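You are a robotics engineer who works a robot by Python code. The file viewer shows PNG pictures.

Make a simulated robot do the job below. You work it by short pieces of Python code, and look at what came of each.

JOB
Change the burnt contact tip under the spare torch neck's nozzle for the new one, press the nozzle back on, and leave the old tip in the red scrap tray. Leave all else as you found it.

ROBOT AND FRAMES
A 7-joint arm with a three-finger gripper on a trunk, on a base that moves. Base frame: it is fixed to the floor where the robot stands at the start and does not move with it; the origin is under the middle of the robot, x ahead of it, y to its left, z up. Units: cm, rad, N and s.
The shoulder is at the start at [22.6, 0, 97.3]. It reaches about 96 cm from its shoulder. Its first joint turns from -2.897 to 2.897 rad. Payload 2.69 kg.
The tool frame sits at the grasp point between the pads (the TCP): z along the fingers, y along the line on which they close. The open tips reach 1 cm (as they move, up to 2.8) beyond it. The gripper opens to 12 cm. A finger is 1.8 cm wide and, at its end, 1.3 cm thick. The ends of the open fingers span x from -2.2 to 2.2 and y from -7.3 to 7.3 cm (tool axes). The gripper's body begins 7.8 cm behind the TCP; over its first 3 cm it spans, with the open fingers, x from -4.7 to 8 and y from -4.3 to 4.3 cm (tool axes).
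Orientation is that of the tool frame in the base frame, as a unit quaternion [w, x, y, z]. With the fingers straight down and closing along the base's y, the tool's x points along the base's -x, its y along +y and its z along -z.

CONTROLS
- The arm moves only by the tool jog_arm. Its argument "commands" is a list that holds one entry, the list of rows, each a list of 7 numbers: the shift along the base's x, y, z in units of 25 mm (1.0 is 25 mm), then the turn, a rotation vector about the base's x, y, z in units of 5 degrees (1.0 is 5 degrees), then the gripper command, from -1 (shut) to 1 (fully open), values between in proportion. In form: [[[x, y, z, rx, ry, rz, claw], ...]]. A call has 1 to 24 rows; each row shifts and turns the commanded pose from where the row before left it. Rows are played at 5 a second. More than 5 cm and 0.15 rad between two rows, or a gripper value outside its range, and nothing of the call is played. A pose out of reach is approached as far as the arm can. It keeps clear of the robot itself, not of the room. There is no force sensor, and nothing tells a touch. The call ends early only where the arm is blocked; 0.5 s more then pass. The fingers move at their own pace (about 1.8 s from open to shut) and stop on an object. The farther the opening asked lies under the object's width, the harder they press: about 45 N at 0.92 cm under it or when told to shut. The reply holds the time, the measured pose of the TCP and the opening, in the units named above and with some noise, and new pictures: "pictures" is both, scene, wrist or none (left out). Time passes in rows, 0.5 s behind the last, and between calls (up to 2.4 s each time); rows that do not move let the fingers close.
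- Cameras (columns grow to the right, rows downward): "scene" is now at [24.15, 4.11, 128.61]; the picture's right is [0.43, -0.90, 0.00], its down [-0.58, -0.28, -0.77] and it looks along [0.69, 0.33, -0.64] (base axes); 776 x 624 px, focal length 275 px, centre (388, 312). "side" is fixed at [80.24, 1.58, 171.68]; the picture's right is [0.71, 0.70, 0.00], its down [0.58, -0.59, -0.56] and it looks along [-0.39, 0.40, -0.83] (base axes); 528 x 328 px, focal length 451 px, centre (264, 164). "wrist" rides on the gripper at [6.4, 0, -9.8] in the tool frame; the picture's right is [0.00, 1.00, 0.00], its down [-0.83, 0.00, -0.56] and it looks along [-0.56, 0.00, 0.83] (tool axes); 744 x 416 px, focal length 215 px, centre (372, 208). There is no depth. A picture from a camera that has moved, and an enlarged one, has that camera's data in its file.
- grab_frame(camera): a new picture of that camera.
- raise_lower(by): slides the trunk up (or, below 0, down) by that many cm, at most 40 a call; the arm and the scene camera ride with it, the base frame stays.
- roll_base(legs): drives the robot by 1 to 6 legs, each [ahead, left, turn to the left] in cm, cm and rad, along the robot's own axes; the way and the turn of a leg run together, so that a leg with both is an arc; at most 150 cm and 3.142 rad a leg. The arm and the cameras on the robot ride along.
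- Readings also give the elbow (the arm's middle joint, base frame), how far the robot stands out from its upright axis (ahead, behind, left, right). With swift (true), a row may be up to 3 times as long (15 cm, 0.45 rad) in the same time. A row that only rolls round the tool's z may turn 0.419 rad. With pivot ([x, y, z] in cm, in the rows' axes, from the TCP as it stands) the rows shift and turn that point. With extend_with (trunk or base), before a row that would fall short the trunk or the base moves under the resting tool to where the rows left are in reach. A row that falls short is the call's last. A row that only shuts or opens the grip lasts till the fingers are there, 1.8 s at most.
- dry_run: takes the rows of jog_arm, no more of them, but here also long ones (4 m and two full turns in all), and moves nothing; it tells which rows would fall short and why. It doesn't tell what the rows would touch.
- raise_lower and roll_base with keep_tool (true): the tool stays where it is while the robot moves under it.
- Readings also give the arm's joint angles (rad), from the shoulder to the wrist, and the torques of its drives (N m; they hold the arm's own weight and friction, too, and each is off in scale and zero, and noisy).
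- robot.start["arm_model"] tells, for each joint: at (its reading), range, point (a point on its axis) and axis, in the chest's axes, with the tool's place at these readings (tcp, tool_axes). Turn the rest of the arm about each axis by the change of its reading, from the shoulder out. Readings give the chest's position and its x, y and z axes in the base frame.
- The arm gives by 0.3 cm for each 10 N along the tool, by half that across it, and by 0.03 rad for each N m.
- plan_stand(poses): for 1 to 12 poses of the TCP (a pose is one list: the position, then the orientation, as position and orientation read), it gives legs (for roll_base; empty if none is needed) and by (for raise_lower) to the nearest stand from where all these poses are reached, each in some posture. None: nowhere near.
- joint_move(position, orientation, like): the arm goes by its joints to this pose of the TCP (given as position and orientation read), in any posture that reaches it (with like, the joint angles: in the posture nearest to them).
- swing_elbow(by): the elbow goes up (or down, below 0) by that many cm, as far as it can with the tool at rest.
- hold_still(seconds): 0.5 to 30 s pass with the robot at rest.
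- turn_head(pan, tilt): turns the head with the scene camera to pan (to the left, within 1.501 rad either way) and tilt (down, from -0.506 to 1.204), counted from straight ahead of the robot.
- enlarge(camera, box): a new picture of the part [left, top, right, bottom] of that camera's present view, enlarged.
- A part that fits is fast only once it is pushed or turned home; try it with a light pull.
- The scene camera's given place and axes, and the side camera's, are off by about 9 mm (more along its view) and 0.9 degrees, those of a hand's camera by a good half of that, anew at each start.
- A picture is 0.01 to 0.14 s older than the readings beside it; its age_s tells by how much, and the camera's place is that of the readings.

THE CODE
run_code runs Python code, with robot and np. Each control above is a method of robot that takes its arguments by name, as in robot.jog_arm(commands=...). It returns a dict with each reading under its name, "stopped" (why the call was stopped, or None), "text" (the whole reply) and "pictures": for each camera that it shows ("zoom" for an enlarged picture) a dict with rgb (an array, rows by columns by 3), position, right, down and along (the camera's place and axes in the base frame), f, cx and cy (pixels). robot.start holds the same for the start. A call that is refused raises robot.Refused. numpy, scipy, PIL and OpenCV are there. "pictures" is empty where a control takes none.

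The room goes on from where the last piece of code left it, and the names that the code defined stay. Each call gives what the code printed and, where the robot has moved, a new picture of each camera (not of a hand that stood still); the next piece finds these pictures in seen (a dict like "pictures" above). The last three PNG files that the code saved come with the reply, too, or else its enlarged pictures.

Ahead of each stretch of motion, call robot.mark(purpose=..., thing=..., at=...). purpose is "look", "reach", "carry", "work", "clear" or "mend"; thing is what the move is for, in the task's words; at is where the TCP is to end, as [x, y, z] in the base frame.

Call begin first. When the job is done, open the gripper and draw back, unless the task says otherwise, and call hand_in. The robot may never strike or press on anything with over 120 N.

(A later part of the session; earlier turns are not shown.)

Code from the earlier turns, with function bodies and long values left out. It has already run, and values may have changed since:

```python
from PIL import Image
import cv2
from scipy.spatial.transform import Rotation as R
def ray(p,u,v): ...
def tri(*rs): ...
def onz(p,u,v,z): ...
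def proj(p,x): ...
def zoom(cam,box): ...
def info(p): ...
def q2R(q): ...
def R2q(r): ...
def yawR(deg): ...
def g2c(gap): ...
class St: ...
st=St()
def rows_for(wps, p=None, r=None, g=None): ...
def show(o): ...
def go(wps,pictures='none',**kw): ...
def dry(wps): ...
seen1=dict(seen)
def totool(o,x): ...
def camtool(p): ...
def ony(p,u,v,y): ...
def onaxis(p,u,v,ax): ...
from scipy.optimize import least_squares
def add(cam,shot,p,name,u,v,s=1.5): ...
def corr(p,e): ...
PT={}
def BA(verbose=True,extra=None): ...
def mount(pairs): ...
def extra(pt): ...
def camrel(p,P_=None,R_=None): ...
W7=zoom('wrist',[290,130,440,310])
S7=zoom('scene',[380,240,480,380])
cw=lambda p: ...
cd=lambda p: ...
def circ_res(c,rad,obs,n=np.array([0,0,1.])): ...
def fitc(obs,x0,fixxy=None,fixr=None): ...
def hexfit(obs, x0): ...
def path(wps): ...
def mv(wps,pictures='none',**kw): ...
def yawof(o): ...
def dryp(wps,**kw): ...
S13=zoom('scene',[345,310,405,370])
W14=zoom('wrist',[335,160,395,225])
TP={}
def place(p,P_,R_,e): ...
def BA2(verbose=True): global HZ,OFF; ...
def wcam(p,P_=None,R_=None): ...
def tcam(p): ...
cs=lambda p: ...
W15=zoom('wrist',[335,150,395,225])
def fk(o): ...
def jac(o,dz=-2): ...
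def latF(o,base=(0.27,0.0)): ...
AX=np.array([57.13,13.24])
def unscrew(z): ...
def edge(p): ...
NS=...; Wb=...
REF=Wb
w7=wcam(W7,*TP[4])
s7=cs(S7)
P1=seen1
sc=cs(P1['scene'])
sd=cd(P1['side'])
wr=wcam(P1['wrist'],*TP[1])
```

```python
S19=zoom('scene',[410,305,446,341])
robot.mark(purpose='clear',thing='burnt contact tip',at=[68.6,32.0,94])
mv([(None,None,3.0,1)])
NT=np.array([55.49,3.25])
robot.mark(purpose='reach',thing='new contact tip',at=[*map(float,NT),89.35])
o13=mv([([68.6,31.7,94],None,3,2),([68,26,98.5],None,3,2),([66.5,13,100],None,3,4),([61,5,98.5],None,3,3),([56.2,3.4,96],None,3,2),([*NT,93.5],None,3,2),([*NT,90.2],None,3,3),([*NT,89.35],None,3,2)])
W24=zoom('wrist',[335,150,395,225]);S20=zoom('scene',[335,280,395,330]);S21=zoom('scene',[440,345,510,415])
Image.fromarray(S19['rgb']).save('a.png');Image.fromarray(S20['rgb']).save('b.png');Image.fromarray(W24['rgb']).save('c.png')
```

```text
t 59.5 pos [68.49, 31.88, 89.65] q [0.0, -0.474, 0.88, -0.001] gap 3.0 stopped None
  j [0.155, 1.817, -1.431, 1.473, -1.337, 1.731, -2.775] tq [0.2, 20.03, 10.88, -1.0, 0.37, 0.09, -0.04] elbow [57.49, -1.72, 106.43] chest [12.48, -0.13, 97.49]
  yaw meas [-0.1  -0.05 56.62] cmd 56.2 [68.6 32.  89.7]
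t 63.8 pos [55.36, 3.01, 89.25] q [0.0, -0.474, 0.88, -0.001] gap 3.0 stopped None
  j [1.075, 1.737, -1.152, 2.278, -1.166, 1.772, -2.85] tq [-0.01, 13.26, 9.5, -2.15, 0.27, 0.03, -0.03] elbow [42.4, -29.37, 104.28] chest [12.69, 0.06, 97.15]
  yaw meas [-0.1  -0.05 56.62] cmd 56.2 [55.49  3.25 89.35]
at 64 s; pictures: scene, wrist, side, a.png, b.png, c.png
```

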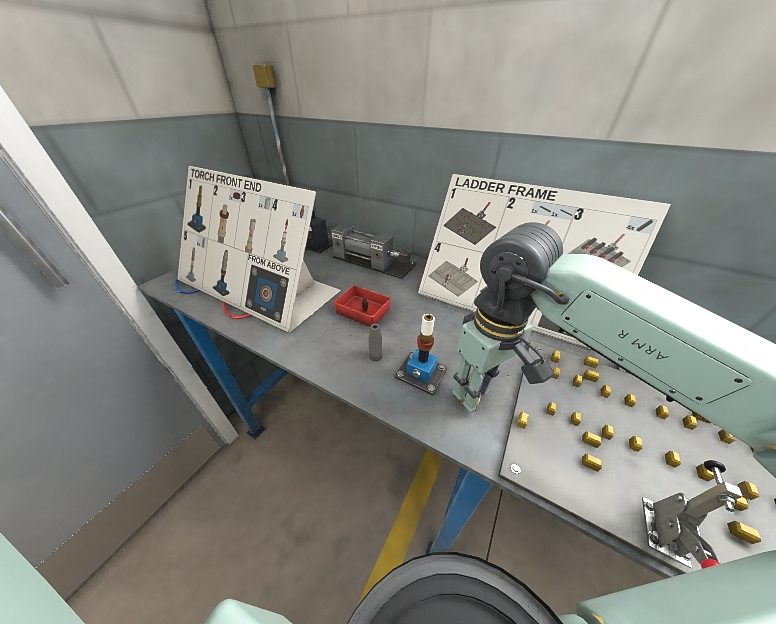

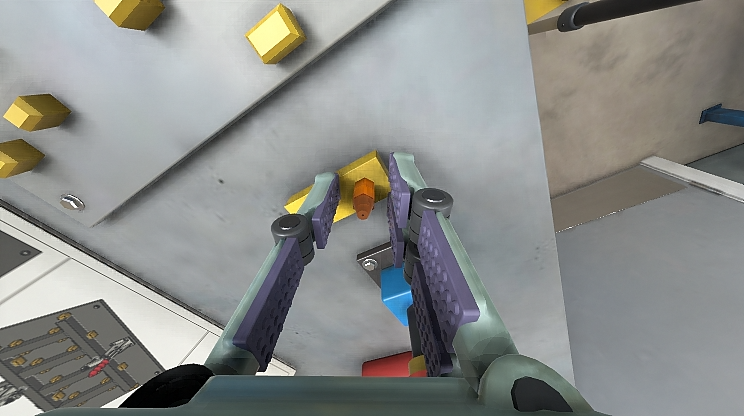

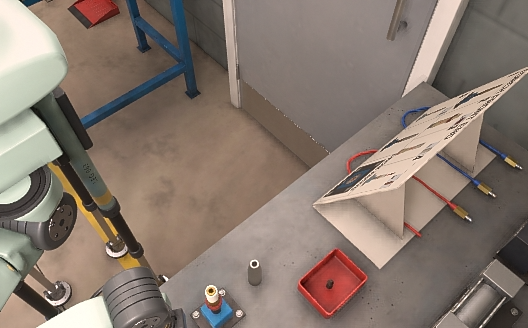

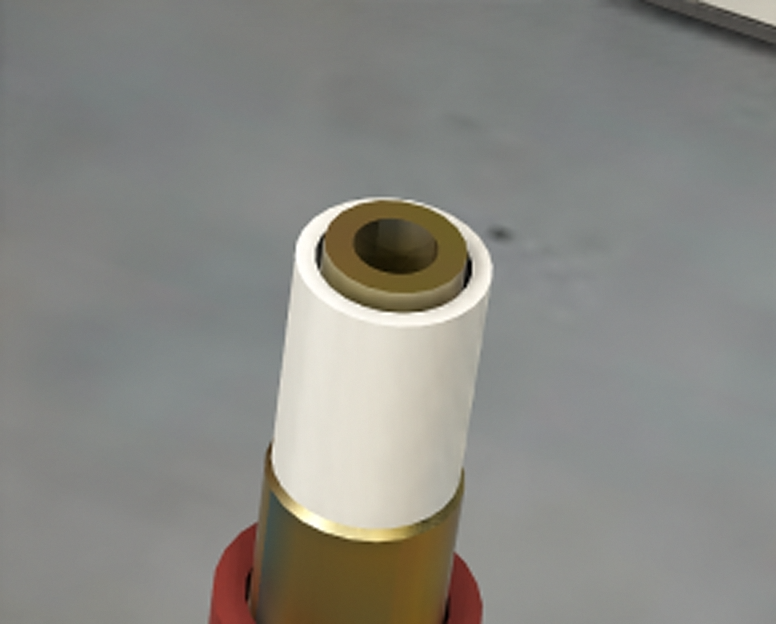

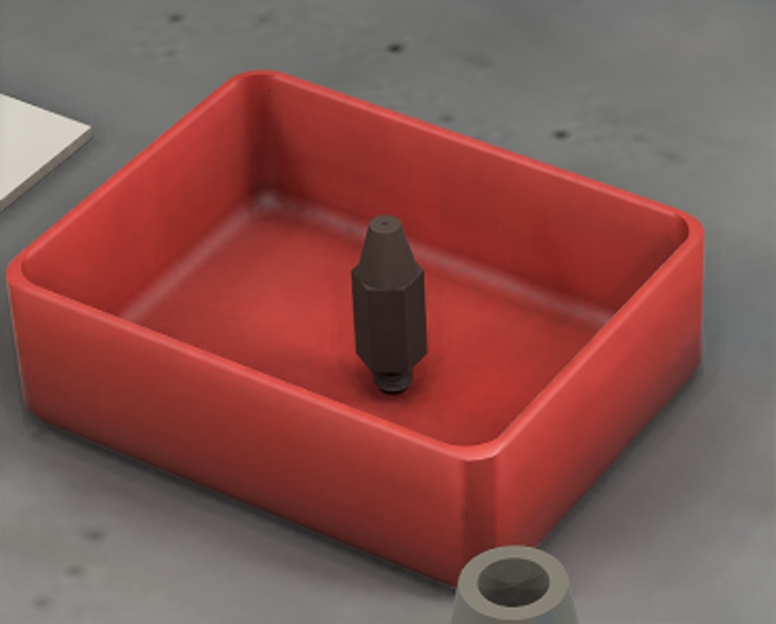

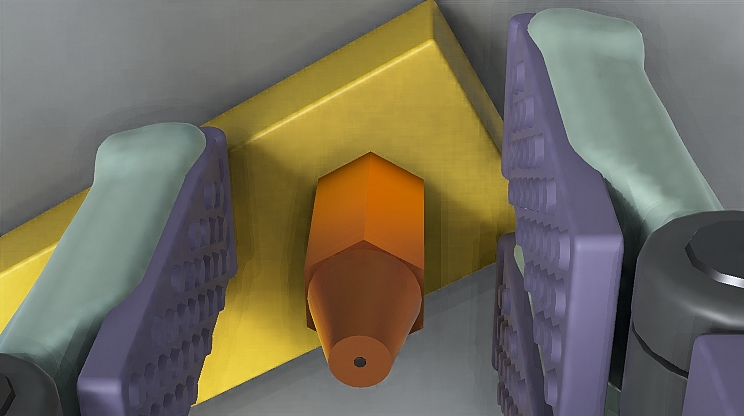

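```python
def tipfit(p,obs,zfix=None):
    # tool frame; x: cx,cy,z of hex bottom,phi,tiltx,tilty
    c=tcam(p)
    def f(x):
        r=[];Rt=R.from_rotvec([x[4],x[5],0])
        for k,l,u,v in obs:
            a=np.radians(x[3]+60*k)
            X=np.array([0,0,-3.15]) if l==2 else np.array([.693*np.cos(a),.693*np.sin(a),-2.05*l])
            r+=list(proj(c,x[:3]+Rt.apply(X))-[u,v])
        r+=[x[4]/.02,x[5]/.01]
        if zfix is not None: r.append((x[2]-zfix)/.01)
        return r
    s=least_squares(f,[0,0,2.9,0,0,0]);return s.x,np.std(s.fun).round(2)
nw=[(0,2,360,362),(0,0,371,152),(0,1,364,239),(1,0,424,179),(-1,0,318,178),(1,1,424,269),(-1,1,304,271),(2,1,423,327),(-2,1,307,327)]
print('new',tipfit(W24,nw),tipfit(W24,nw,2.85))
print('ref',tipfit(REF,[(0,2,363,334),(0,0,374,131),(0,1,367,217)],2.85))
ow=[(0,2,346.5,333.5),(0,0,357,97),(-1,0,299,131),(1,0,418,127),(0,1,347,196),(-1,1,283,235),(1,1,420,231),(-2,1,289,297),(2,1,420,293)]
print('old before grip',tipfit(W14,ow),tipfit(W14,ow,2.85))
Wf=robot.grab_frame(camera='wrist')['pictures']['wrist'];camrel(Wf)
Wb3=zoom('wrist',[330,225,410,300])
```

```text
new (array([-0.167,  0.078,  2.711, -0.333, -0.002, -0.006]), np.float64(0.66)) (array([-0.235,  0.073,  2.846, -0.323, -0.003,  0.001]), np.float64(0.83))
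ref (array([ 0.012,  0.104,  2.852,  0.527, -0.003, -0.012]), np.float64(0.79))
old before grip (array([-0.175, -0.045,  3.028, -2.258,  0.003,  0.001]), np.float64(0.99)) (array([-0.092, -0.036,  2.857, -2.275,  0.003, -0.008]), np.float64(1.22))
cam in commanded tool [ 6.487 -0.035 -9.89 ] [0.01 1.   0.  ] [-0.555  0.006  0.832]
at 64 s; pictures: 108_zoom.png
```

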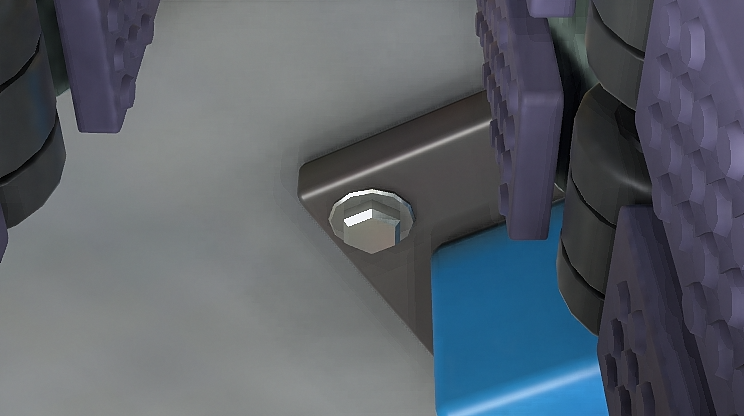

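```python
def handpose(obs,P_=None,yaw=None):
    P_=st.p if P_ is None else P_;yaw=st.yaw if yaw is None else yaw
    def f(x):
        r=list(x[3:]/.003)+list(x[:3]/.2)
        for p,n,u,v,s in obs: r+=list((proj(wcam(p,P_+x[:3],R.from_rotvec(x[3:])*yawR(yaw)),PT[n])-[u,v])/s)
        return r
    s=least_squares(f,np.zeros(6));return s.x,np.round(s.fun[6:],1)
x,r=handpose([(W24,'new',360,362,1.5),(W24,'y2',433,38,4),(Wb3,'b3',371,236,2)]);print(x,r)
print('new in tool',(R.from_rotvec(x[3:])*st.r).inv().apply(PT['new']-st.p-x[:3]))
print('old in tool (shot 6)',TP[6][1].inv().apply(PT['oldtop']-TP[6][0]))
```

```text
[-0.069 -0.165 -0.234 -0.002  0.002  0.003] [-0.3  0.6 -0.6 -0.7  1.1 -0.9]
new in tool [-0.109  0.069 -0.52 ]
old in tool (shot 6) [-0.106 -0.031 -0.22 ]
at 64 s; pictures: none, as the robot has not moved
```

```python
NT=np.array([55.55,3.34])
o=mv([([*NT,89.63],None,2.2,1),(None,None,0,1)])
W25=zoom('wrist',[335,150,395,225]);print(latF(o))
robot.mark(purpose='carry',thing='new contact tip',at=[*map(float,AX),104.2])
o14=mv([([*NT,90.4],None,0,2),([*NT,92],None,0,2),([55.7,4,99],None,0,4),([56,6.5,104.3],55.5,0,3),([56.8,11.3,105.5],None,0,3),([*AX,105.2],None,0,2),([*AX,104.2],None,0,2)])
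W26=zoom('wrist',[335,150,395,225]);S22=zoom('scene',[405,290,455,345])
```

```text
t 64.9 pos [55.51, 3.22, 89.53] q [0.0, -0.474, 0.88, -0.001] gap 1.03 stopped None
  j [1.072, 1.742, -1.147, 2.271, -1.161, 1.775, -2.852] tq [-0.26, 13.06, 8.69, -2.18, 0.32, 0.04, -0.07] elbow [42.15, -29.26, 104.52] chest [12.69, 0.06, 97.15]
  yaw meas [-0.1  -0.05 56.62] cmd 56.2 [55.55  3.34 89.63]
[-0.237 -0.092]
t 68.9 pos [57.05, 13.14, 104.1] q [-0.001, -0.47, 0.883, 0.001] gap 0.99 stopped None
  j [0.733, 1.997, -1.007, 1.895, -0.953, 1.906, -2.724] tq [-0.54, 13.1, 8.21, -4.03, 0.23, 0.12, -0.12] elbow [48.28, -18.99, 113.85] chest [12.52, -0.1, 97.32]
  yaw meas [ 0.05  0.15 56.05] cmd 55.5 [ 57.13  13.24 104.2 ]
at 69 s; pictures: scene, wrist, side, 110_zoom.png, 112_zoom.png, 113_zoom.png
```

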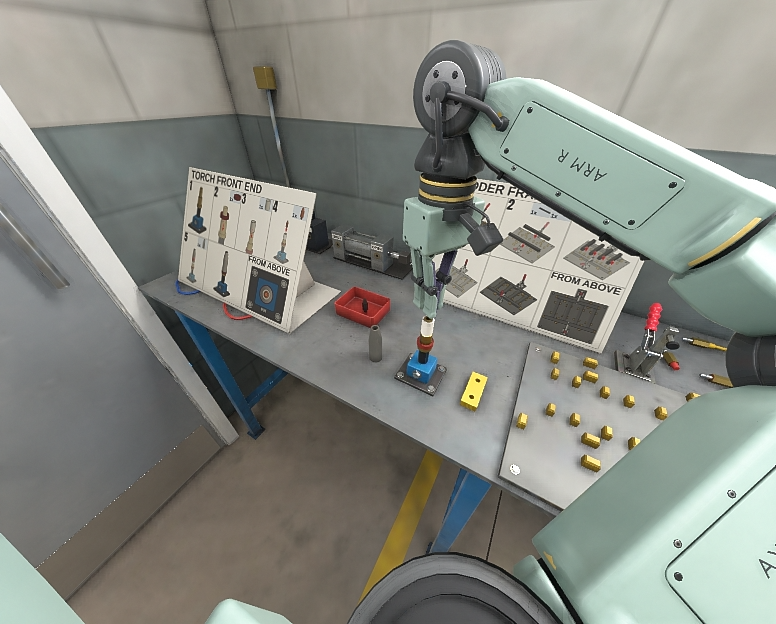

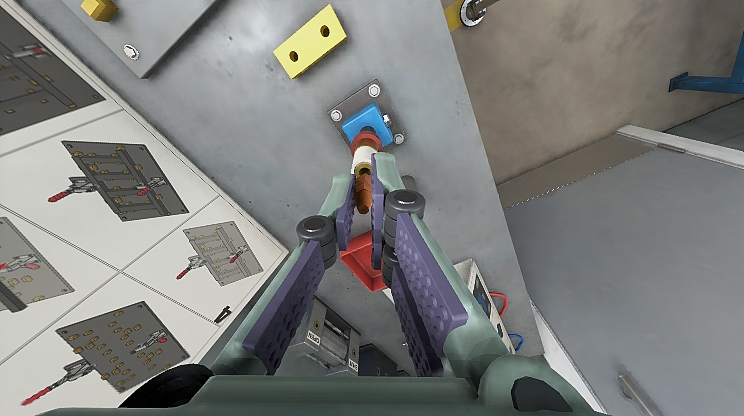

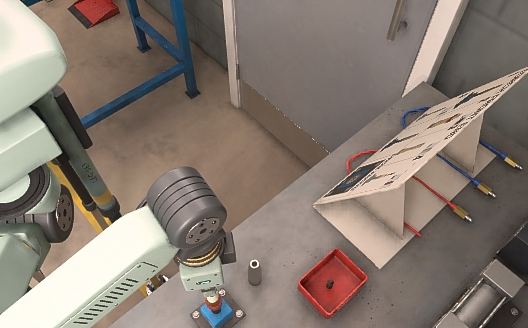

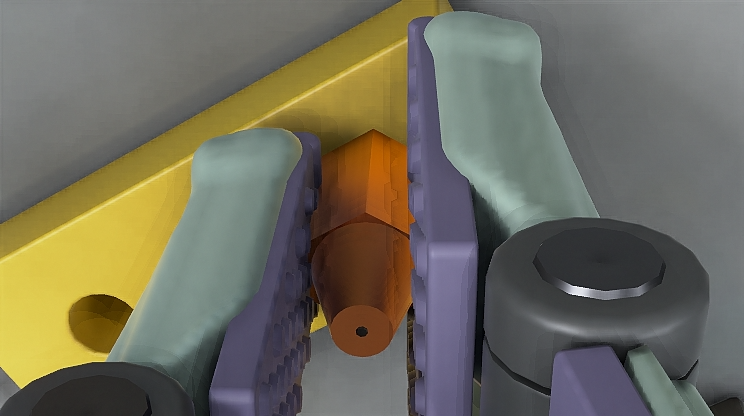

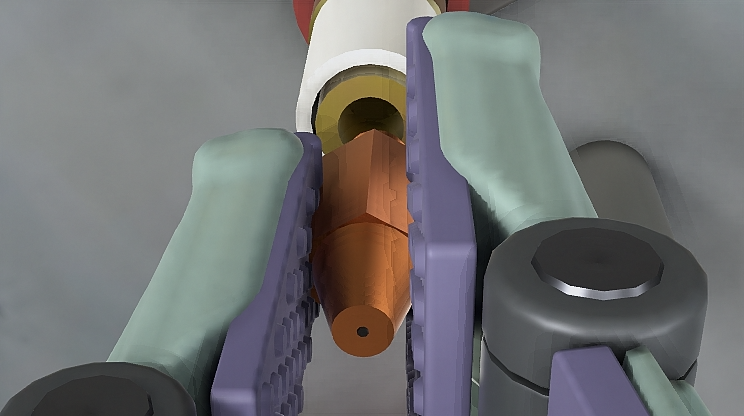

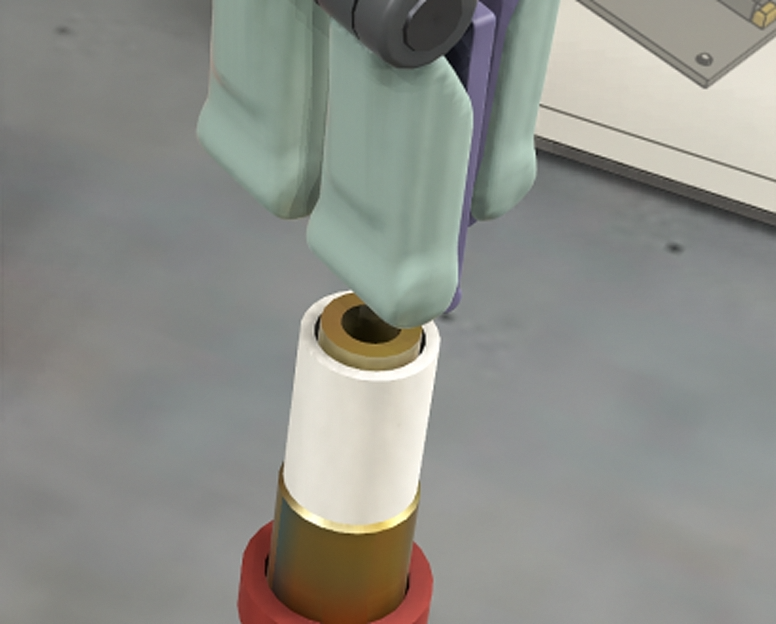

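```python
c=tcam(W26)
for z in (3.55,4.0,4.3,4.5,4.7): print(z,proj(c,[0.02,0.1,z]),proj(c,[0.02+.7,0.1,z]),proj(c,[0.02,0.1-.7,z]))
def crop(p,box,k=4,al=1.5):
    im=cv2.convertScaleAbs(p['rgb'],alpha=al)[box[1]:box[3],box[0]:box[2]]
    return cv2.resize(im,None,fx=k,fy=k,interpolation=cv2.INTER_CUBIC)
Image.fromarray(np.hstack([crop(REF,(280,20,420,180)),crop(W26,(280,20,420,180))])).save('a.png')
for nm,p in (('ref',REF),('now',W26)): print(nm,edge(p))
Wn=zoom('wrist',[320,70,420,160]);Image.fromarray(Wn['rgb']).save('b.png')
```

```text
3.55 [375.438 159.203] [374.807 105.27 ] [317.691 158.789]
4.0 [376.493 143.336] [375.908  90.378] [320.206 142.933]
4.3 [377.168 133.196] [376.61   80.873] [321.814 132.8  ]
4.5 [377.605 126.621] [377.065  74.713] [322.856 126.229]
4.7 [378.033 120.188] [377.51   68.691] [323.876 119.801]
ref 87.1
now 64.0
at 69 s; pictures: a.png, b.png
```

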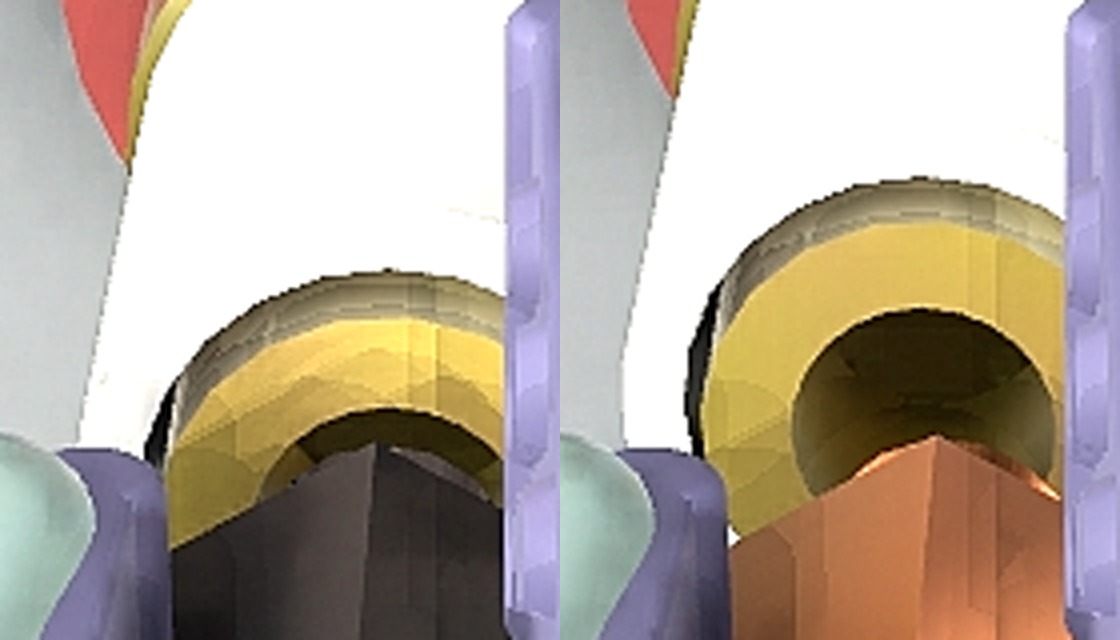

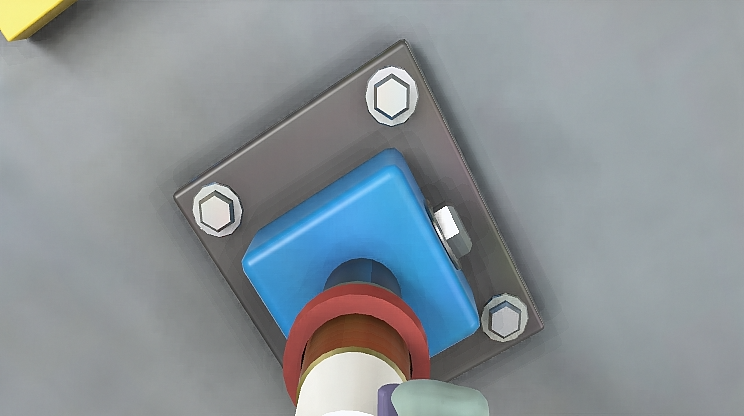

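```python
AX2=np.array([57.19,13.20])
robot.mark(purpose='work',thing='new contact tip',at=[*map(float,AX2),102.9])
o15=mv([([*AX2,103.9],None,0,1),([*AX2,102.9],None,0,4)]);print(latF(o15))
W27=zoom('wrist',[335,150,395,225]);print(edge(W27))
```

```text
t 70.1 pos [57.1, 13.1, 102.98] q [0.001, -0.47, 0.883, 0.0] gap 0.99 stopped None
  j [0.737, 1.979, -1.021, 1.92, -0.97, 1.892, -2.721] tq [-0.73, 12.38, 7.42, -3.11, 0.23, -0.12, -0.03] elbow [48.32, -19.11, 113.82] chest [12.5, -0.1, 97.33]
  yaw meas [ 0.05 -0.1  56.05] cmd 55.5 [ 57.19  13.2  102.9 ]
[0.243 0.435]
95.8
at 70 s; pictures: scene, wrist, side, 117_zoom.png
```

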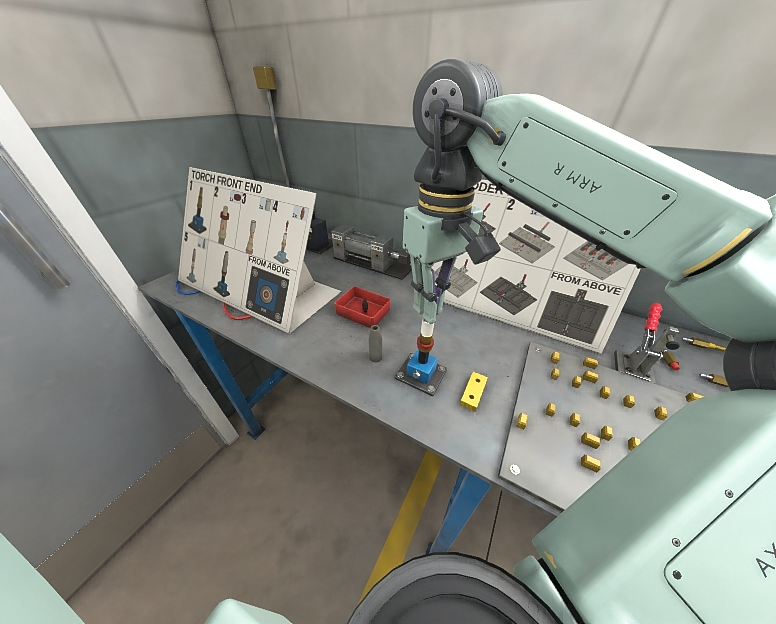

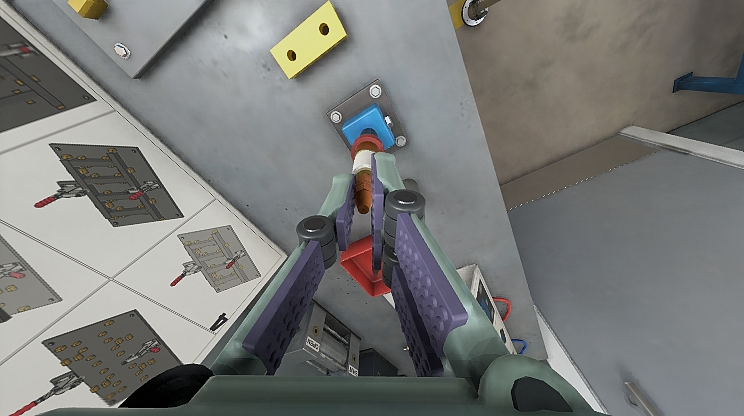

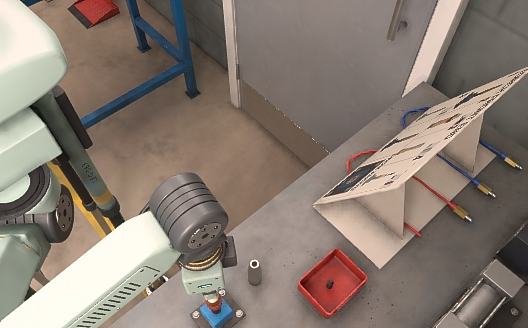

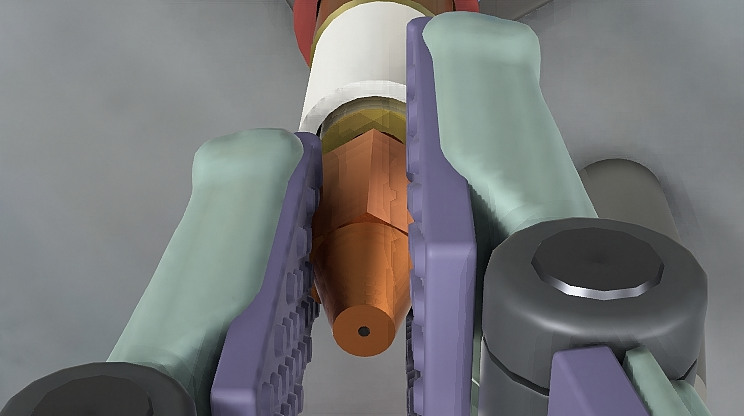

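```python
AX3=np.array([57.16,13.22])
o16=mv([([*AX3,102.8],47.5,0,1),(None,-232.5,0,12),(None,-244.5,0,1)]);print(latF(o16))
W28=zoom('wrist',[335,150,395,225]);print(edge(W28))
```

```text
t 73.3 pos [57.15, 13.15, 102.92] q [-0.003, 0.847, -0.531, -0.001] gap 0.99 stopped None
  j [0.796, 2.065, -1.07, 1.927, -0.918, 1.799, 2.457] tq [1.53, 11.85, 7.52, -3.11, 0.6, 1.01, 0.0] elbow [46.5, -20.15, 115.97] chest [12.44, 0.02, 97.49]
  yaw meas [   0.35   -0.09 -244.17] cmd -244.5 [ 57.16  13.22 102.8 ]
[-2.2   -3.544]
99.0
at 73 s; pictures: scene, wrist, side, 120_zoom.png
```

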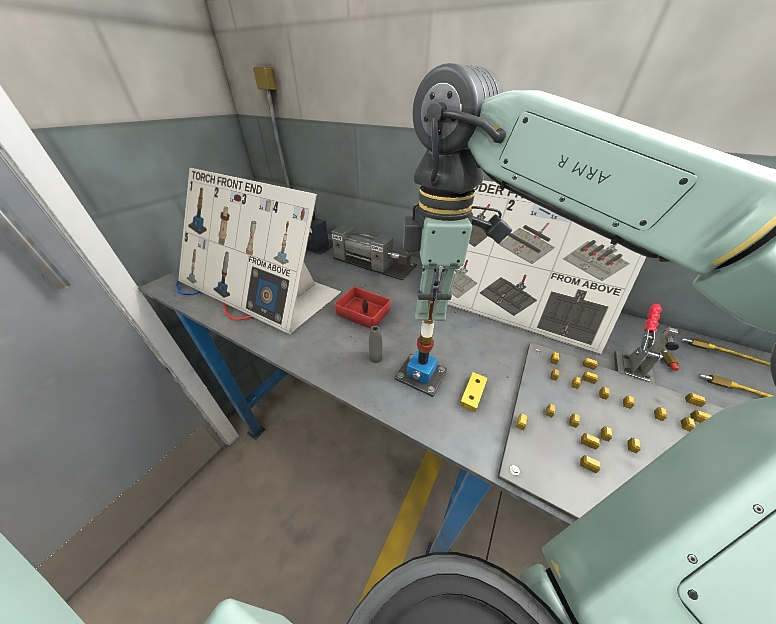

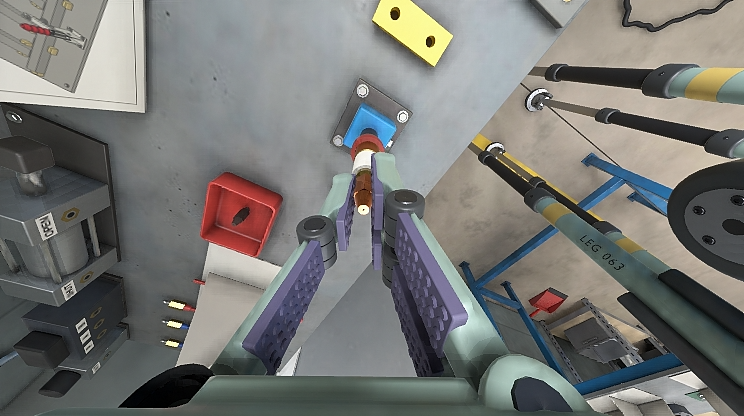

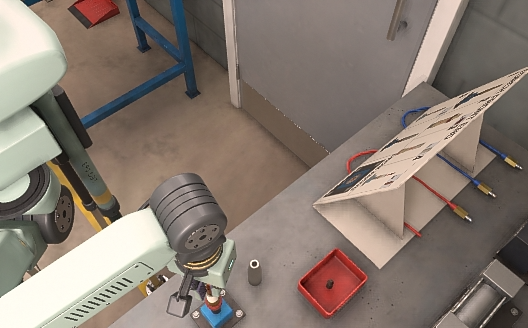

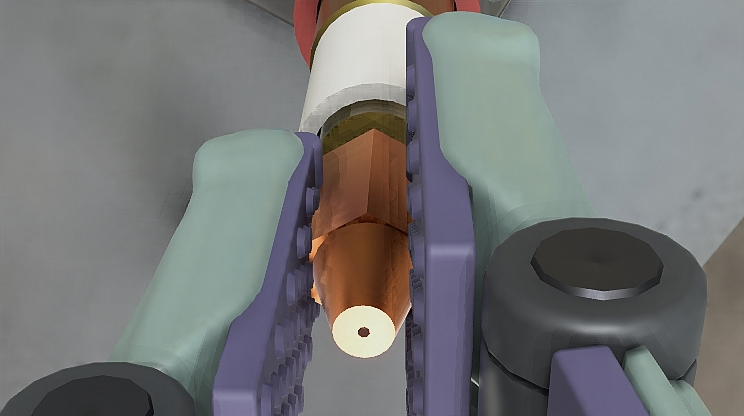

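```python
AX3=np.array([57.16,13.26])
def regrip(z):
    mv([(None,None,2.4,1),([*AX3,z],-237,2.4,1),(None,43,2.4,12),(None,55.5,2.4,1),(None,None,0,1)])
    return zoom('wrist',[335,150,395,225])
def screw(z):
    a=regrip(z)
    o=mv([([*AX3,z-.13],47.5,0,1),(None,-232.5,0,12),(None,-244.5,0,1)]);print(latF(o))
    b=zoom('wrist',[335,150,395,225]);return o,a,b
for k in range(1,4):
    o17,Wa,Wb=screw(103.05-.104*k);d=edge(Wb)-edge(Wa);print('stroke',k+1,edge(Wa),edge(Wb),d)
    if d<2 or o17['stopped'] or abs(o17['joint torques'][6])>.25: break
```

```text
t 77.8 pos [57.1, 13.09, 102.89] q [-0.001, -0.469, 0.883, 0.002] gap 1.06 stopped None
  j [0.672, 1.887, -0.965, 1.918, -1.021, 1.984, -2.655] tq [0.4, 14.34, 9.2, -3.04, 0.43, -0.17, -0.06] elbow [50.72, -18.6, 110.56] chest [12.66, -0.09, 97.22]
  yaw meas [ 0.15  0.21 55.95] cmd 55.5 [ 57.16   13.26  102.946]
t 81.0 pos [57.02, 13.23, 102.85] q [-0.001, 0.847, -0.532, -0.001] gap 0.99 stopped None
  j [0.787, 2.058, -1.063, 1.92, -0.92, 1.815, 2.463] tq [0.56, 12.03, 8.32, -4.25, 0.04, 0.08, -0.14] elbow [46.78, -19.72, 115.64] chest [12.62, 0.05, 97.12]
  yaw meas [   0.16    0.04 -244.27] cmd -244.5 [ 57.16   13.26  102.816]
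[ 0.834 -0.513]
stroke 2 97.9 101.6 3.6999999999999886
t 85.5 pos [57.07, 13.07, 102.98] q [-0.003, -0.469, 0.883, -0.003] gap 1.06 stopped None
  j [0.702, 1.934, -0.998, 1.92, -0.997, 1.939, -2.684] tq [-0.42, 14.02, 9.16, -3.61, 0.28, -0.26, -0.09] elbow [49.56, -19.05, 111.54] chest [12.58, 0.0, 97.29]
  yaw meas [-0.46  0.14 55.95] cmd 55.5 [ 57.16   13.26  102.842]
t 88.7 pos [57.15, 13.16, 102.73] q [0.0, 0.847, -0.532, -0.001] gap 1.0 stopped None
  j [0.812, 2.094, -1.087, 1.927, -0.899, 1.773, 2.442] tq [-0.56, 12.46, 8.59, -3.97, 0.36, 0.26, 0.0] elbow [45.63, -19.93, 116.75] chest [12.66, 0.01, 97.46]
  yaw meas [   0.06    0.1  -244.27] cmd -244.5 [ 57.16   13.26  102.712]
[-0.602 -0.896]
stroke 3 101.8 105.4 3.6000000000000085
t 93.5 pos [57.15, 13.21, 102.78] q [0.0, -0.469, 0.883, 0.001] gap 1.02 stopped None
  j [0.696, 1.916, -0.99, 1.925, -1.005, 1.946, -2.677] tq [-0.25, 14.39, 9.3, -2.35, 0.5, -0.01, -0.09] elbow [50.1, -19.25, 111.42] chest [12.59, 0.06, 97.21]
  yaw meas [ 0.1   0.05 55.95] cmd 55.5 [ 57.16   13.26  102.738]
t 96.8 pos [57.2, 13.13, 102.75] q [-0.002, 0.847, -0.532, 0.0] gap 1.0 stopped None
  j [0.803, 2.077, -1.08, 1.929, -0.909, 1.785, 2.45] tq [0.13, 12.11, 9.23, -4.08, 0.29, -0.06, 0.03] elbow [46.11, -19.9, 116.57] chest [12.58, 0.06, 97.25]
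  yaw meas [   0.19   -0.12 -244.27] cmd -244.5 [ 57.16   13.26  102.608]
[-0.022  0.247]
stroke 4 104.4 108.6 4.199999999999989
at 97 s; pictures: scene, wrist, side, 129_zoom.png, 131_zoom.png, 133_zoom.png
```

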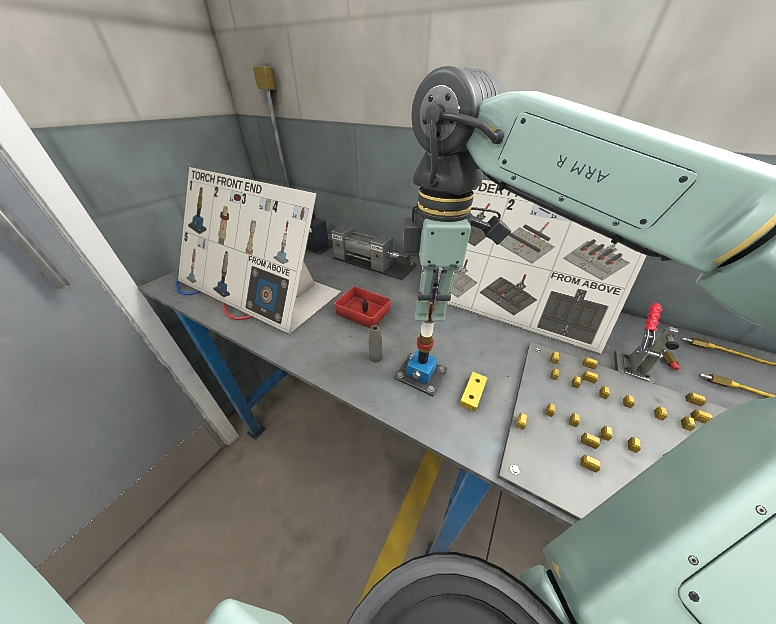

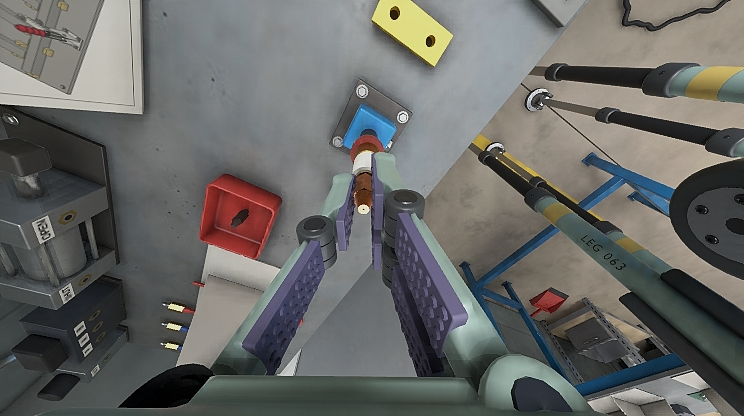

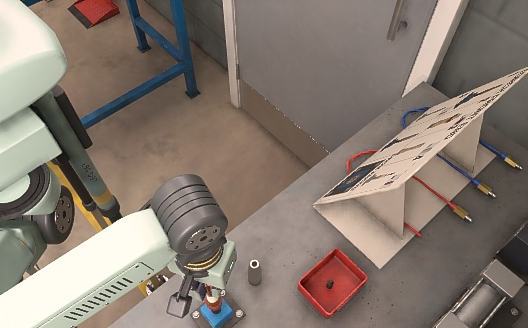

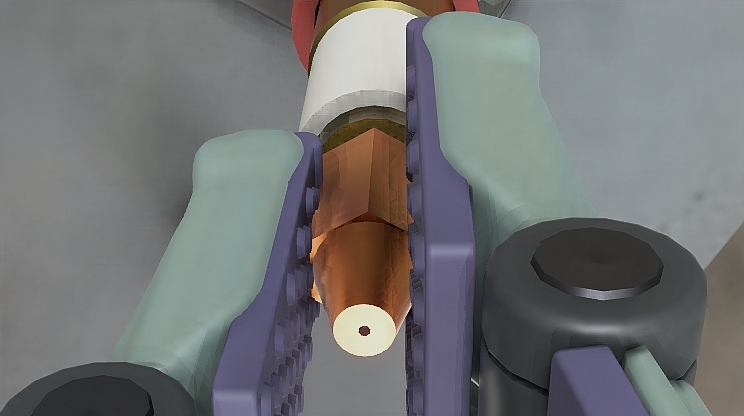

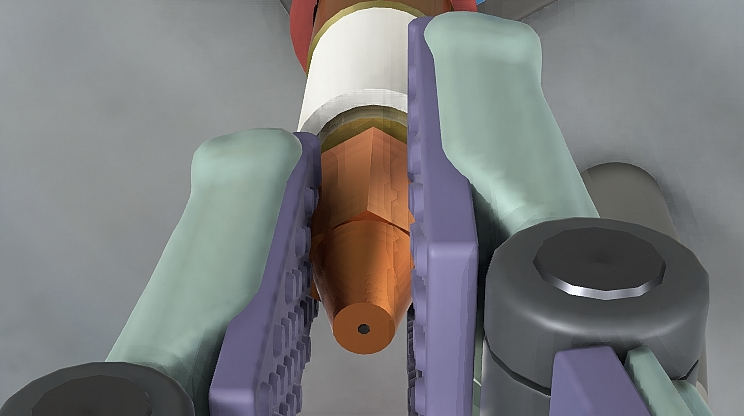

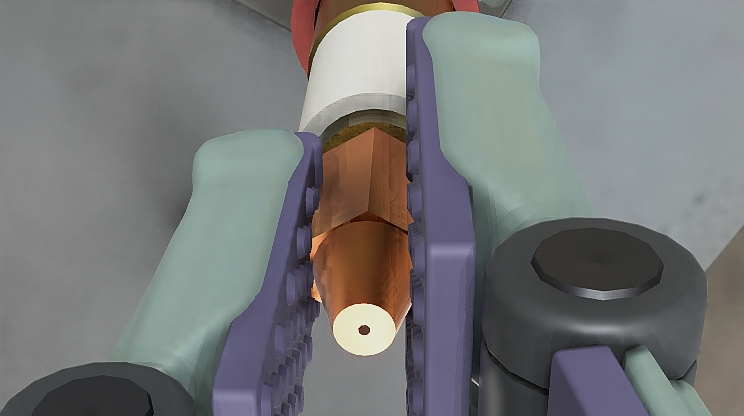

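```python
Wa=regrip(102.65);print(edge(Wa))
o=mv([([*AX3,102.55],47.5,0,1),(None,-44.5,0,4)])
while abs(o['joint torques'][6]+.05)<.17 and st.yaw>-230 and not o['stopped']:
    o=mv([(None,st.yaw-20,0,1)])
Wb=zoom('wrist',[335,150,395,225]);print(edge(Wb))
```

```text
t 101.3 pos [57.02, 13.01, 102.68] q [-0.001, -0.467, 0.884, 0.002] gap 1.05 stopped None
  j [0.688, 1.899, -0.981, 1.927, -1.016, 1.96, -2.66] tq [-0.57, 14.18, 8.75, -2.46, 0.57, -0.01, -0.06] elbow [50.27, -19.08, 111.06] chest [12.59, 0.06, 97.2]
  yaw meas [ 0.15  0.21 55.69] cmd 55.5 [ 57.16  13.26 102.65]
108.2
t 102.8 pos [56.96, 13.07, 102.65] q [-0.002, 0.375, 0.927, 0.0] gap 0.98 stopped None
  j [0.78, 2.042, -1.058, 1.927, -0.929, 1.826, -1.014] tq [0.07, 12.63, 8.44, -4.39, -0.3, -0.49, -0.04] elbow [46.98, -19.73, 115.17] chest [12.58, -0.1, 97.24]
  yaw meas [  0.09   0.21 -44.05] cmd -44.5 [ 57.16  13.26 102.55]
t 103.3 pos [56.94, 13.09, 102.64] q [-0.001, 0.532, 0.847, 0.001] gap 0.98 stopped None
  j [0.794, 2.063, -1.068, 1.929, -0.916, 1.803, -0.675] tq [-0.22, 11.62, 8.68, -4.93, -0.48, -0.32, 0.02] elbow [46.63, -19.94, 115.74] chest [12.57, -0.09, 97.27]
  yaw meas [  0.16   0.04 -64.27] cmd -64.5 [ 57.16  13.26 102.55]
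t 104.0 pos [56.94, 13.12, 102.63] q [-0.001, 0.67, 0.742, -0.001] gap 0.98 stopped None
  j [0.785, 2.049, -1.065, 1.929, -0.925, 1.815, -0.321] tq [-0.3, 12.68, 9.09, -4.6, -0.29, -0.5, -0.07] elbow [46.71, -20.0, 115.14] chest [12.6, 0.12, 97.17]
  yaw meas [ -0.01   0.16 -84.16] cmd -84.5 [ 57.16  13.26 102.55]
t 104.5 pos [57.05, 13.16, 102.58] q [-0.002, 0.789, 0.614, -0.002] gap 0.98 stopped None
  j [0.796, 2.065, -1.075, 1.93, -0.915, 1.798, 0.019] tq [-0.41, 12.37, 8.6, -4.9, -0.35, -0.26, -0.03] elbow [46.33, -19.88, 115.78] chest [12.59, -0.17, 97.44]
  yaw meas [   0.04    0.32 -104.22] cmd -104.5 [ 57.16  13.26 102.55]
t 105.3 pos [57.07, 13.19, 102.58] q [-0.001, 0.884, 0.468, -0.002] gap 0.98 stopped None
  j [0.787, 2.056, -1.068, 1.929, -0.92, 1.81, 0.374] tq [1.21, 12.21, 8.05, -5.01, -0.81, 0.13, -0.05] elbow [46.72, -19.71, 115.64] chest [12.58, 0.09, 97.27]
  yaw meas [  -0.01    0.26 -124.21] cmd -124.5 [ 57.16  13.26 102.55]
t 105.9 pos [57.09, 13.21, 102.57] q [-0.001, 0.952, 0.307, -0.001] gap 0.98 stopped None
  j [0.78, 2.049, -1.065, 1.925, -0.925, 1.819, 0.73] tq [0.8, 12.57, 8.84, -4.65, -0.88, 0.03, 0.02] elbow [47.1, -20.19, 115.35] chest [12.52, -0.03, 97.18]
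  yaw meas [   0.07    0.14 -144.25] cmd -144.5 [ 57.16  13.26 102.55]
t 106.4 pos [57.03, 13.2, 102.58] q [-0.001, 0.99, 0.141, -0.002] gap 0.98 stopped None
  j [0.794, 2.07, -1.077, 1.925, -0.913, 1.798, 1.056] tq [0.76, 12.42, 8.12, -5.37, -0.69, 0.28, 0.04] elbow [46.66, -19.68, 115.8] chest [12.5, -0.02, 97.23]
  yaw meas [   0.08    0.24 -163.79] cmd -164.5 [ 57.16  13.26 102.55]
t 107.1 pos [57.06, 13.19, 102.58] q [-0.001, 0.999, -0.036, -0.001] gap 0.98 stopped None
  j [0.787, 2.054, -1.07, 1.927, -0.923, 1.808, 1.419] tq [1.27, 13.11, 8.56, -4.03, -0.21, 0.53, -0.02] elbow [46.71, -20.34, 115.42] chest [12.65, 0.03, 97.28]
  yaw meas [   0.12    0.11 -184.13] cmd -184.5 [ 57.16  13.26 102.55]
t 107.7 pos [57.13, 13.11, 102.57] q [0.0, 0.979, -0.204, 0.0] gap 1.16 stopped None
  j [0.798, 2.073, -1.08, 1.929, -0.916, 1.792, 1.747] tq [1.74, 12.45, 8.79, -3.76, 0.41, 0.73, 0.24] elbow [46.55, -19.85, 116.28] chest [12.57, 0.02, 97.41]
  yaw meas [   0.      0.   -203.54] cmd -204.5 [ 57.16  13.26 102.55]
101.3
at 108 s; pictures: scene, wrist, side, 136_zoom.png, 146_zoom.png
```

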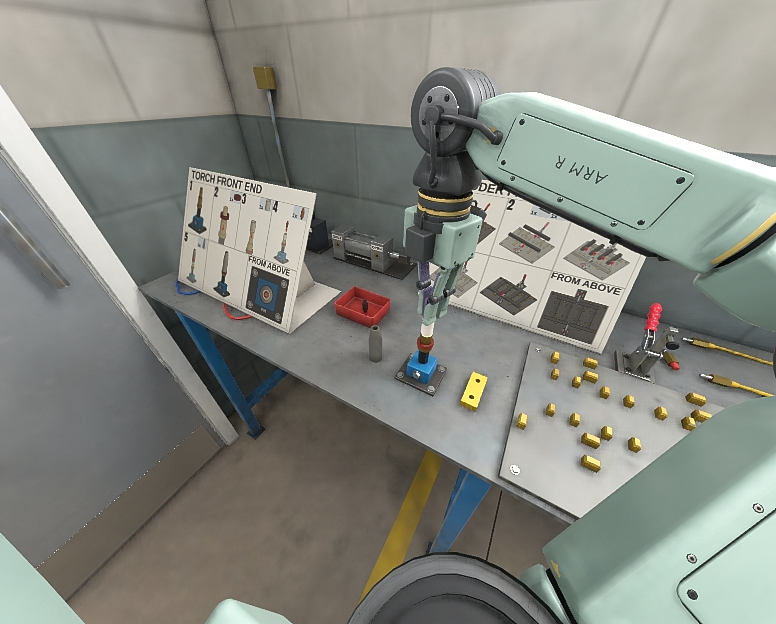

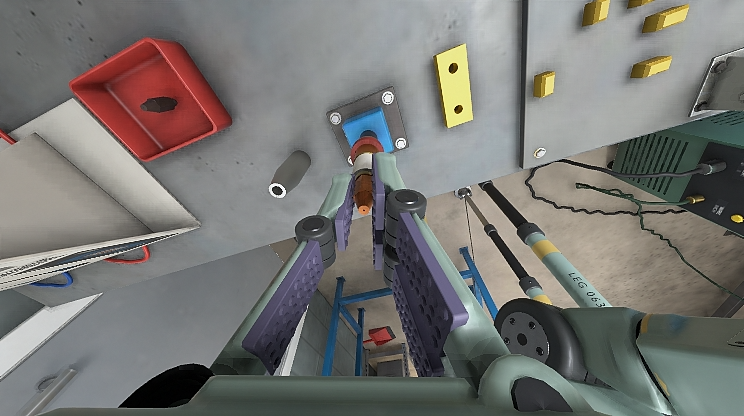

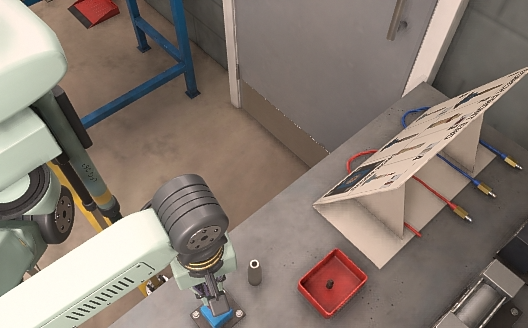

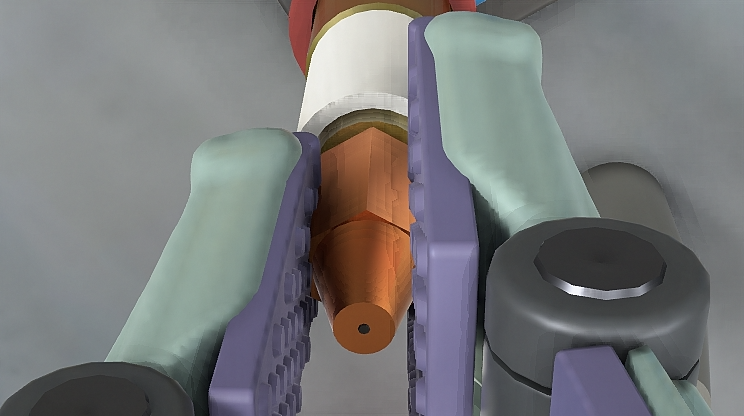

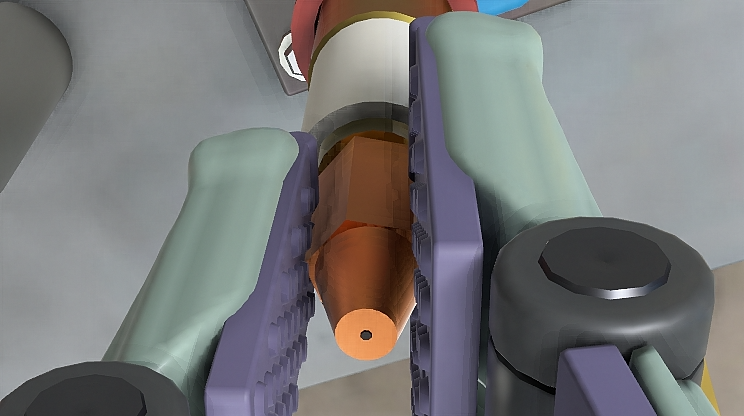

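```python
Image.fromarray(np.hstack([crop(W15,(290,80,430,370),2.5,2.2),crop(Wb,(290,80,430,370),2.5,1.6)])).save('a.png')
x,s=tipfit(Wb,[(0,2,366,335),(0,0,354,136),(0,1,346,221),(1,0,409,144),(-1,1,308,266)]);print(x,s)
print('hex angle in world (deg, mod 60): new',(180-203.6-x[3])%60,' old',(180-246.1+2.26)%60)
```

```text
[ -0.251   0.093   3.404 -21.043   0.006   0.016] 1.17
hex angle in world (deg, mod 60): new 57.44269231659593  old 56.160000000000004
at 108 s; pictures: a.png
```

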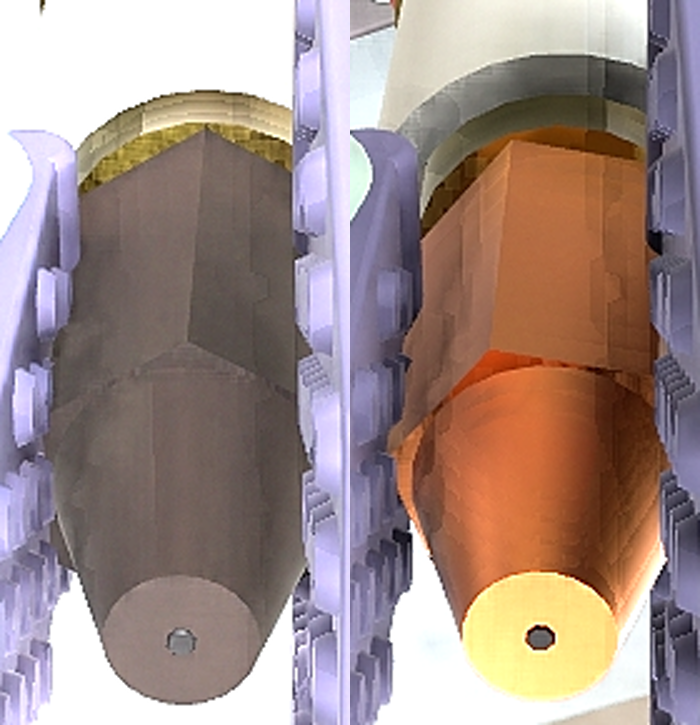

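```python
Wz=zoom('wrist',[250,140,330,210]);Sz=zoom('scene',[350,315,400,370]);Dz=zoom('side',[235,250,275,290])
Image.fromarray(Wz['rgb']).save('a.png');Image.fromarray(Sz['rgb']).save('b.png')
Wq=zoom('wrist',[320,80,420,160]);Image.fromarray(Wq['rgb']).save('c.png')
```

```text
at 108 s; pictures: a.png, b.png, c.png
```

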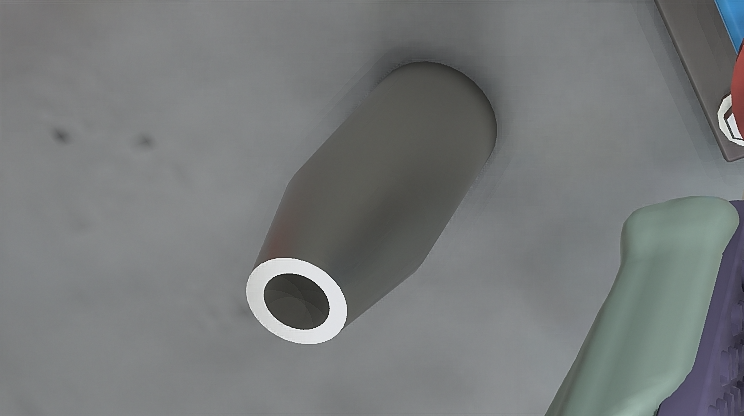

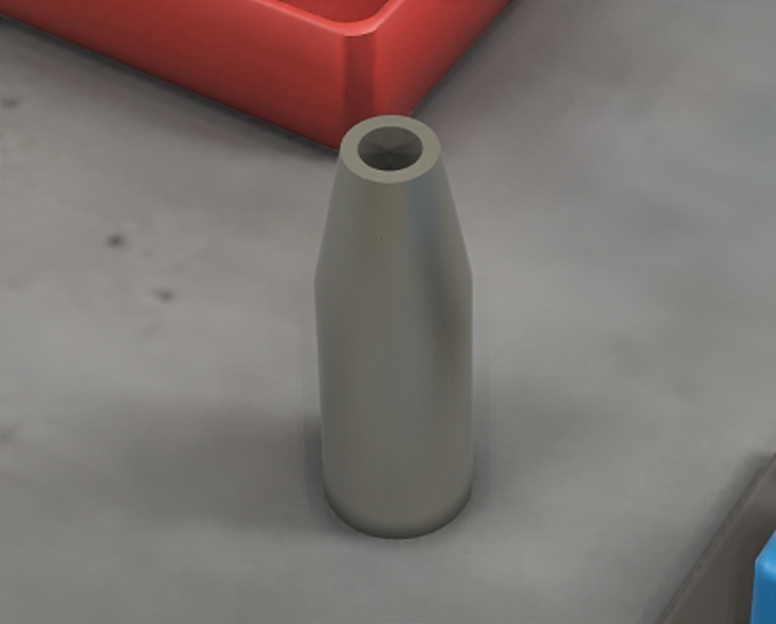

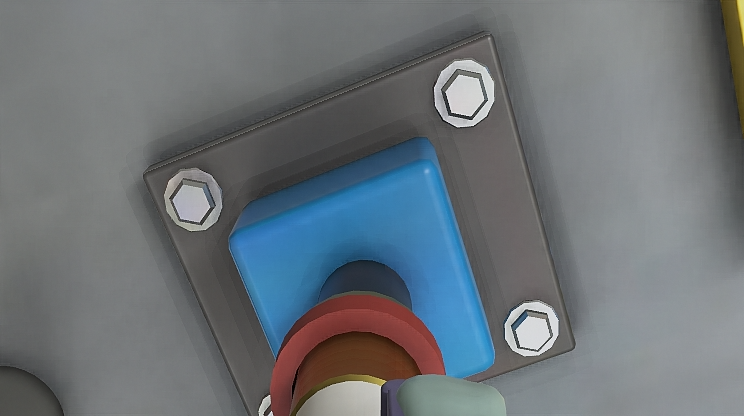

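```python
x,r=handpose([(Wq,'b4',192,203,1.5),(Wq,'b3',465,94,1.5),(Wq,'b1',532,331,1.5),(Wb,'oldtop',366,335,2)],yaw=-203.6);print(x,r)
hp=(st.p+x[:3],R.from_rotvec(x[3:])*yawR(-203.6))
wz=wcam(Wz,*hp)
print(tri(ray(wz,297,301),ray(cs(Sz),390,149)),tri(ray(wz,297,301),ray(cs(S13),388.5,192)))
print('bottom',fitc([(wz,[(395,70),(425,61),(465,72),(490,102),(497,132)]),(cs(Sz),[(323,490),(345,524),(398,539),(450,524),(472,490)])],[57.1,23,85.1,1.35]))
```

```text
[ 0.007  0.021  0.07   0.    -0.001 -0.   ] [ 0.2 -0.6 -0.6  0.1  0.3  0.3  0.1  0.1]
(array([56.999, 23.075, 93.424]), [0.0, 0.0]) (array([56.979, 23.109, 93.358]), [0.01, 0.01])
bottom (array([56.986, 23.084, 85.155,  1.359]), np.float64(0.018))
at 108 s; pictures: none, as the robot has not moved
```

```python
NZ=np.array([57.07,23.12])
robot.mark(purpose='clear',thing='new contact tip',at=[*map(float,AX3),106.3])
mv([(None,None,3.2,1)])
Wt=zoom('wrist',[335,150,395,225])
robot.mark(purpose='reach',thing='nozzle',at=[*map(float,NZ),90.3])
o18=mv([([*AX3,106.2],-200,3.6,2),([57.1,16.5,106.8],-192,4.2,2),([57.1,21.5,104],-184,4.2,2),([*NZ,98.5],-180,4.2,2),([*NZ,91.5],-180,4.2,4),([*NZ,90.3],-180,4.2,2)])
W30=zoom('wrist',[290,130,440,310]);S30=zoom('scene',[335,290,445,380])
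```

```text
t 108.4 pos [57.08, 13.25, 102.47] q [0.001, 0.978, -0.209, 0.001] gap 3.26 stopped None
  j [0.801, 2.075, -1.079, 1.932, -0.913, 1.789, 1.756] tq [0.07, 12.54, 8.6, -4.06, 0.3, 0.08, -0.04] elbow [46.29, -19.65, 116.39] chest [12.57, 0.01, 97.41]
  yaw meas [  -0.14   -0.09 -204.13] cmd -204.5 [ 57.16  13.26 102.55]
t 111.6 pos [56.88, 22.98, 90.26] q [0.0, 1.0, 0.005, -0.001] gap 4.26 stopped None
  j [0.483, 1.888, -1.311, 2.007, -1.171, 1.66, 1.576] tq [0.12, 13.88, 9.82, -2.25, 0.21, 0.02, -0.07] elbow [54.39, -13.06, 109.56] chest [12.59, 0.01, 97.17]
  yaw meas [  -0.      0.11 -179.43] cmd -180 [57.07 23.12 90.3 ]
at 112 s; pictures: scene, wrist, side, 153_zoom.png, 155_zoom.png, 156_zoom.png
```

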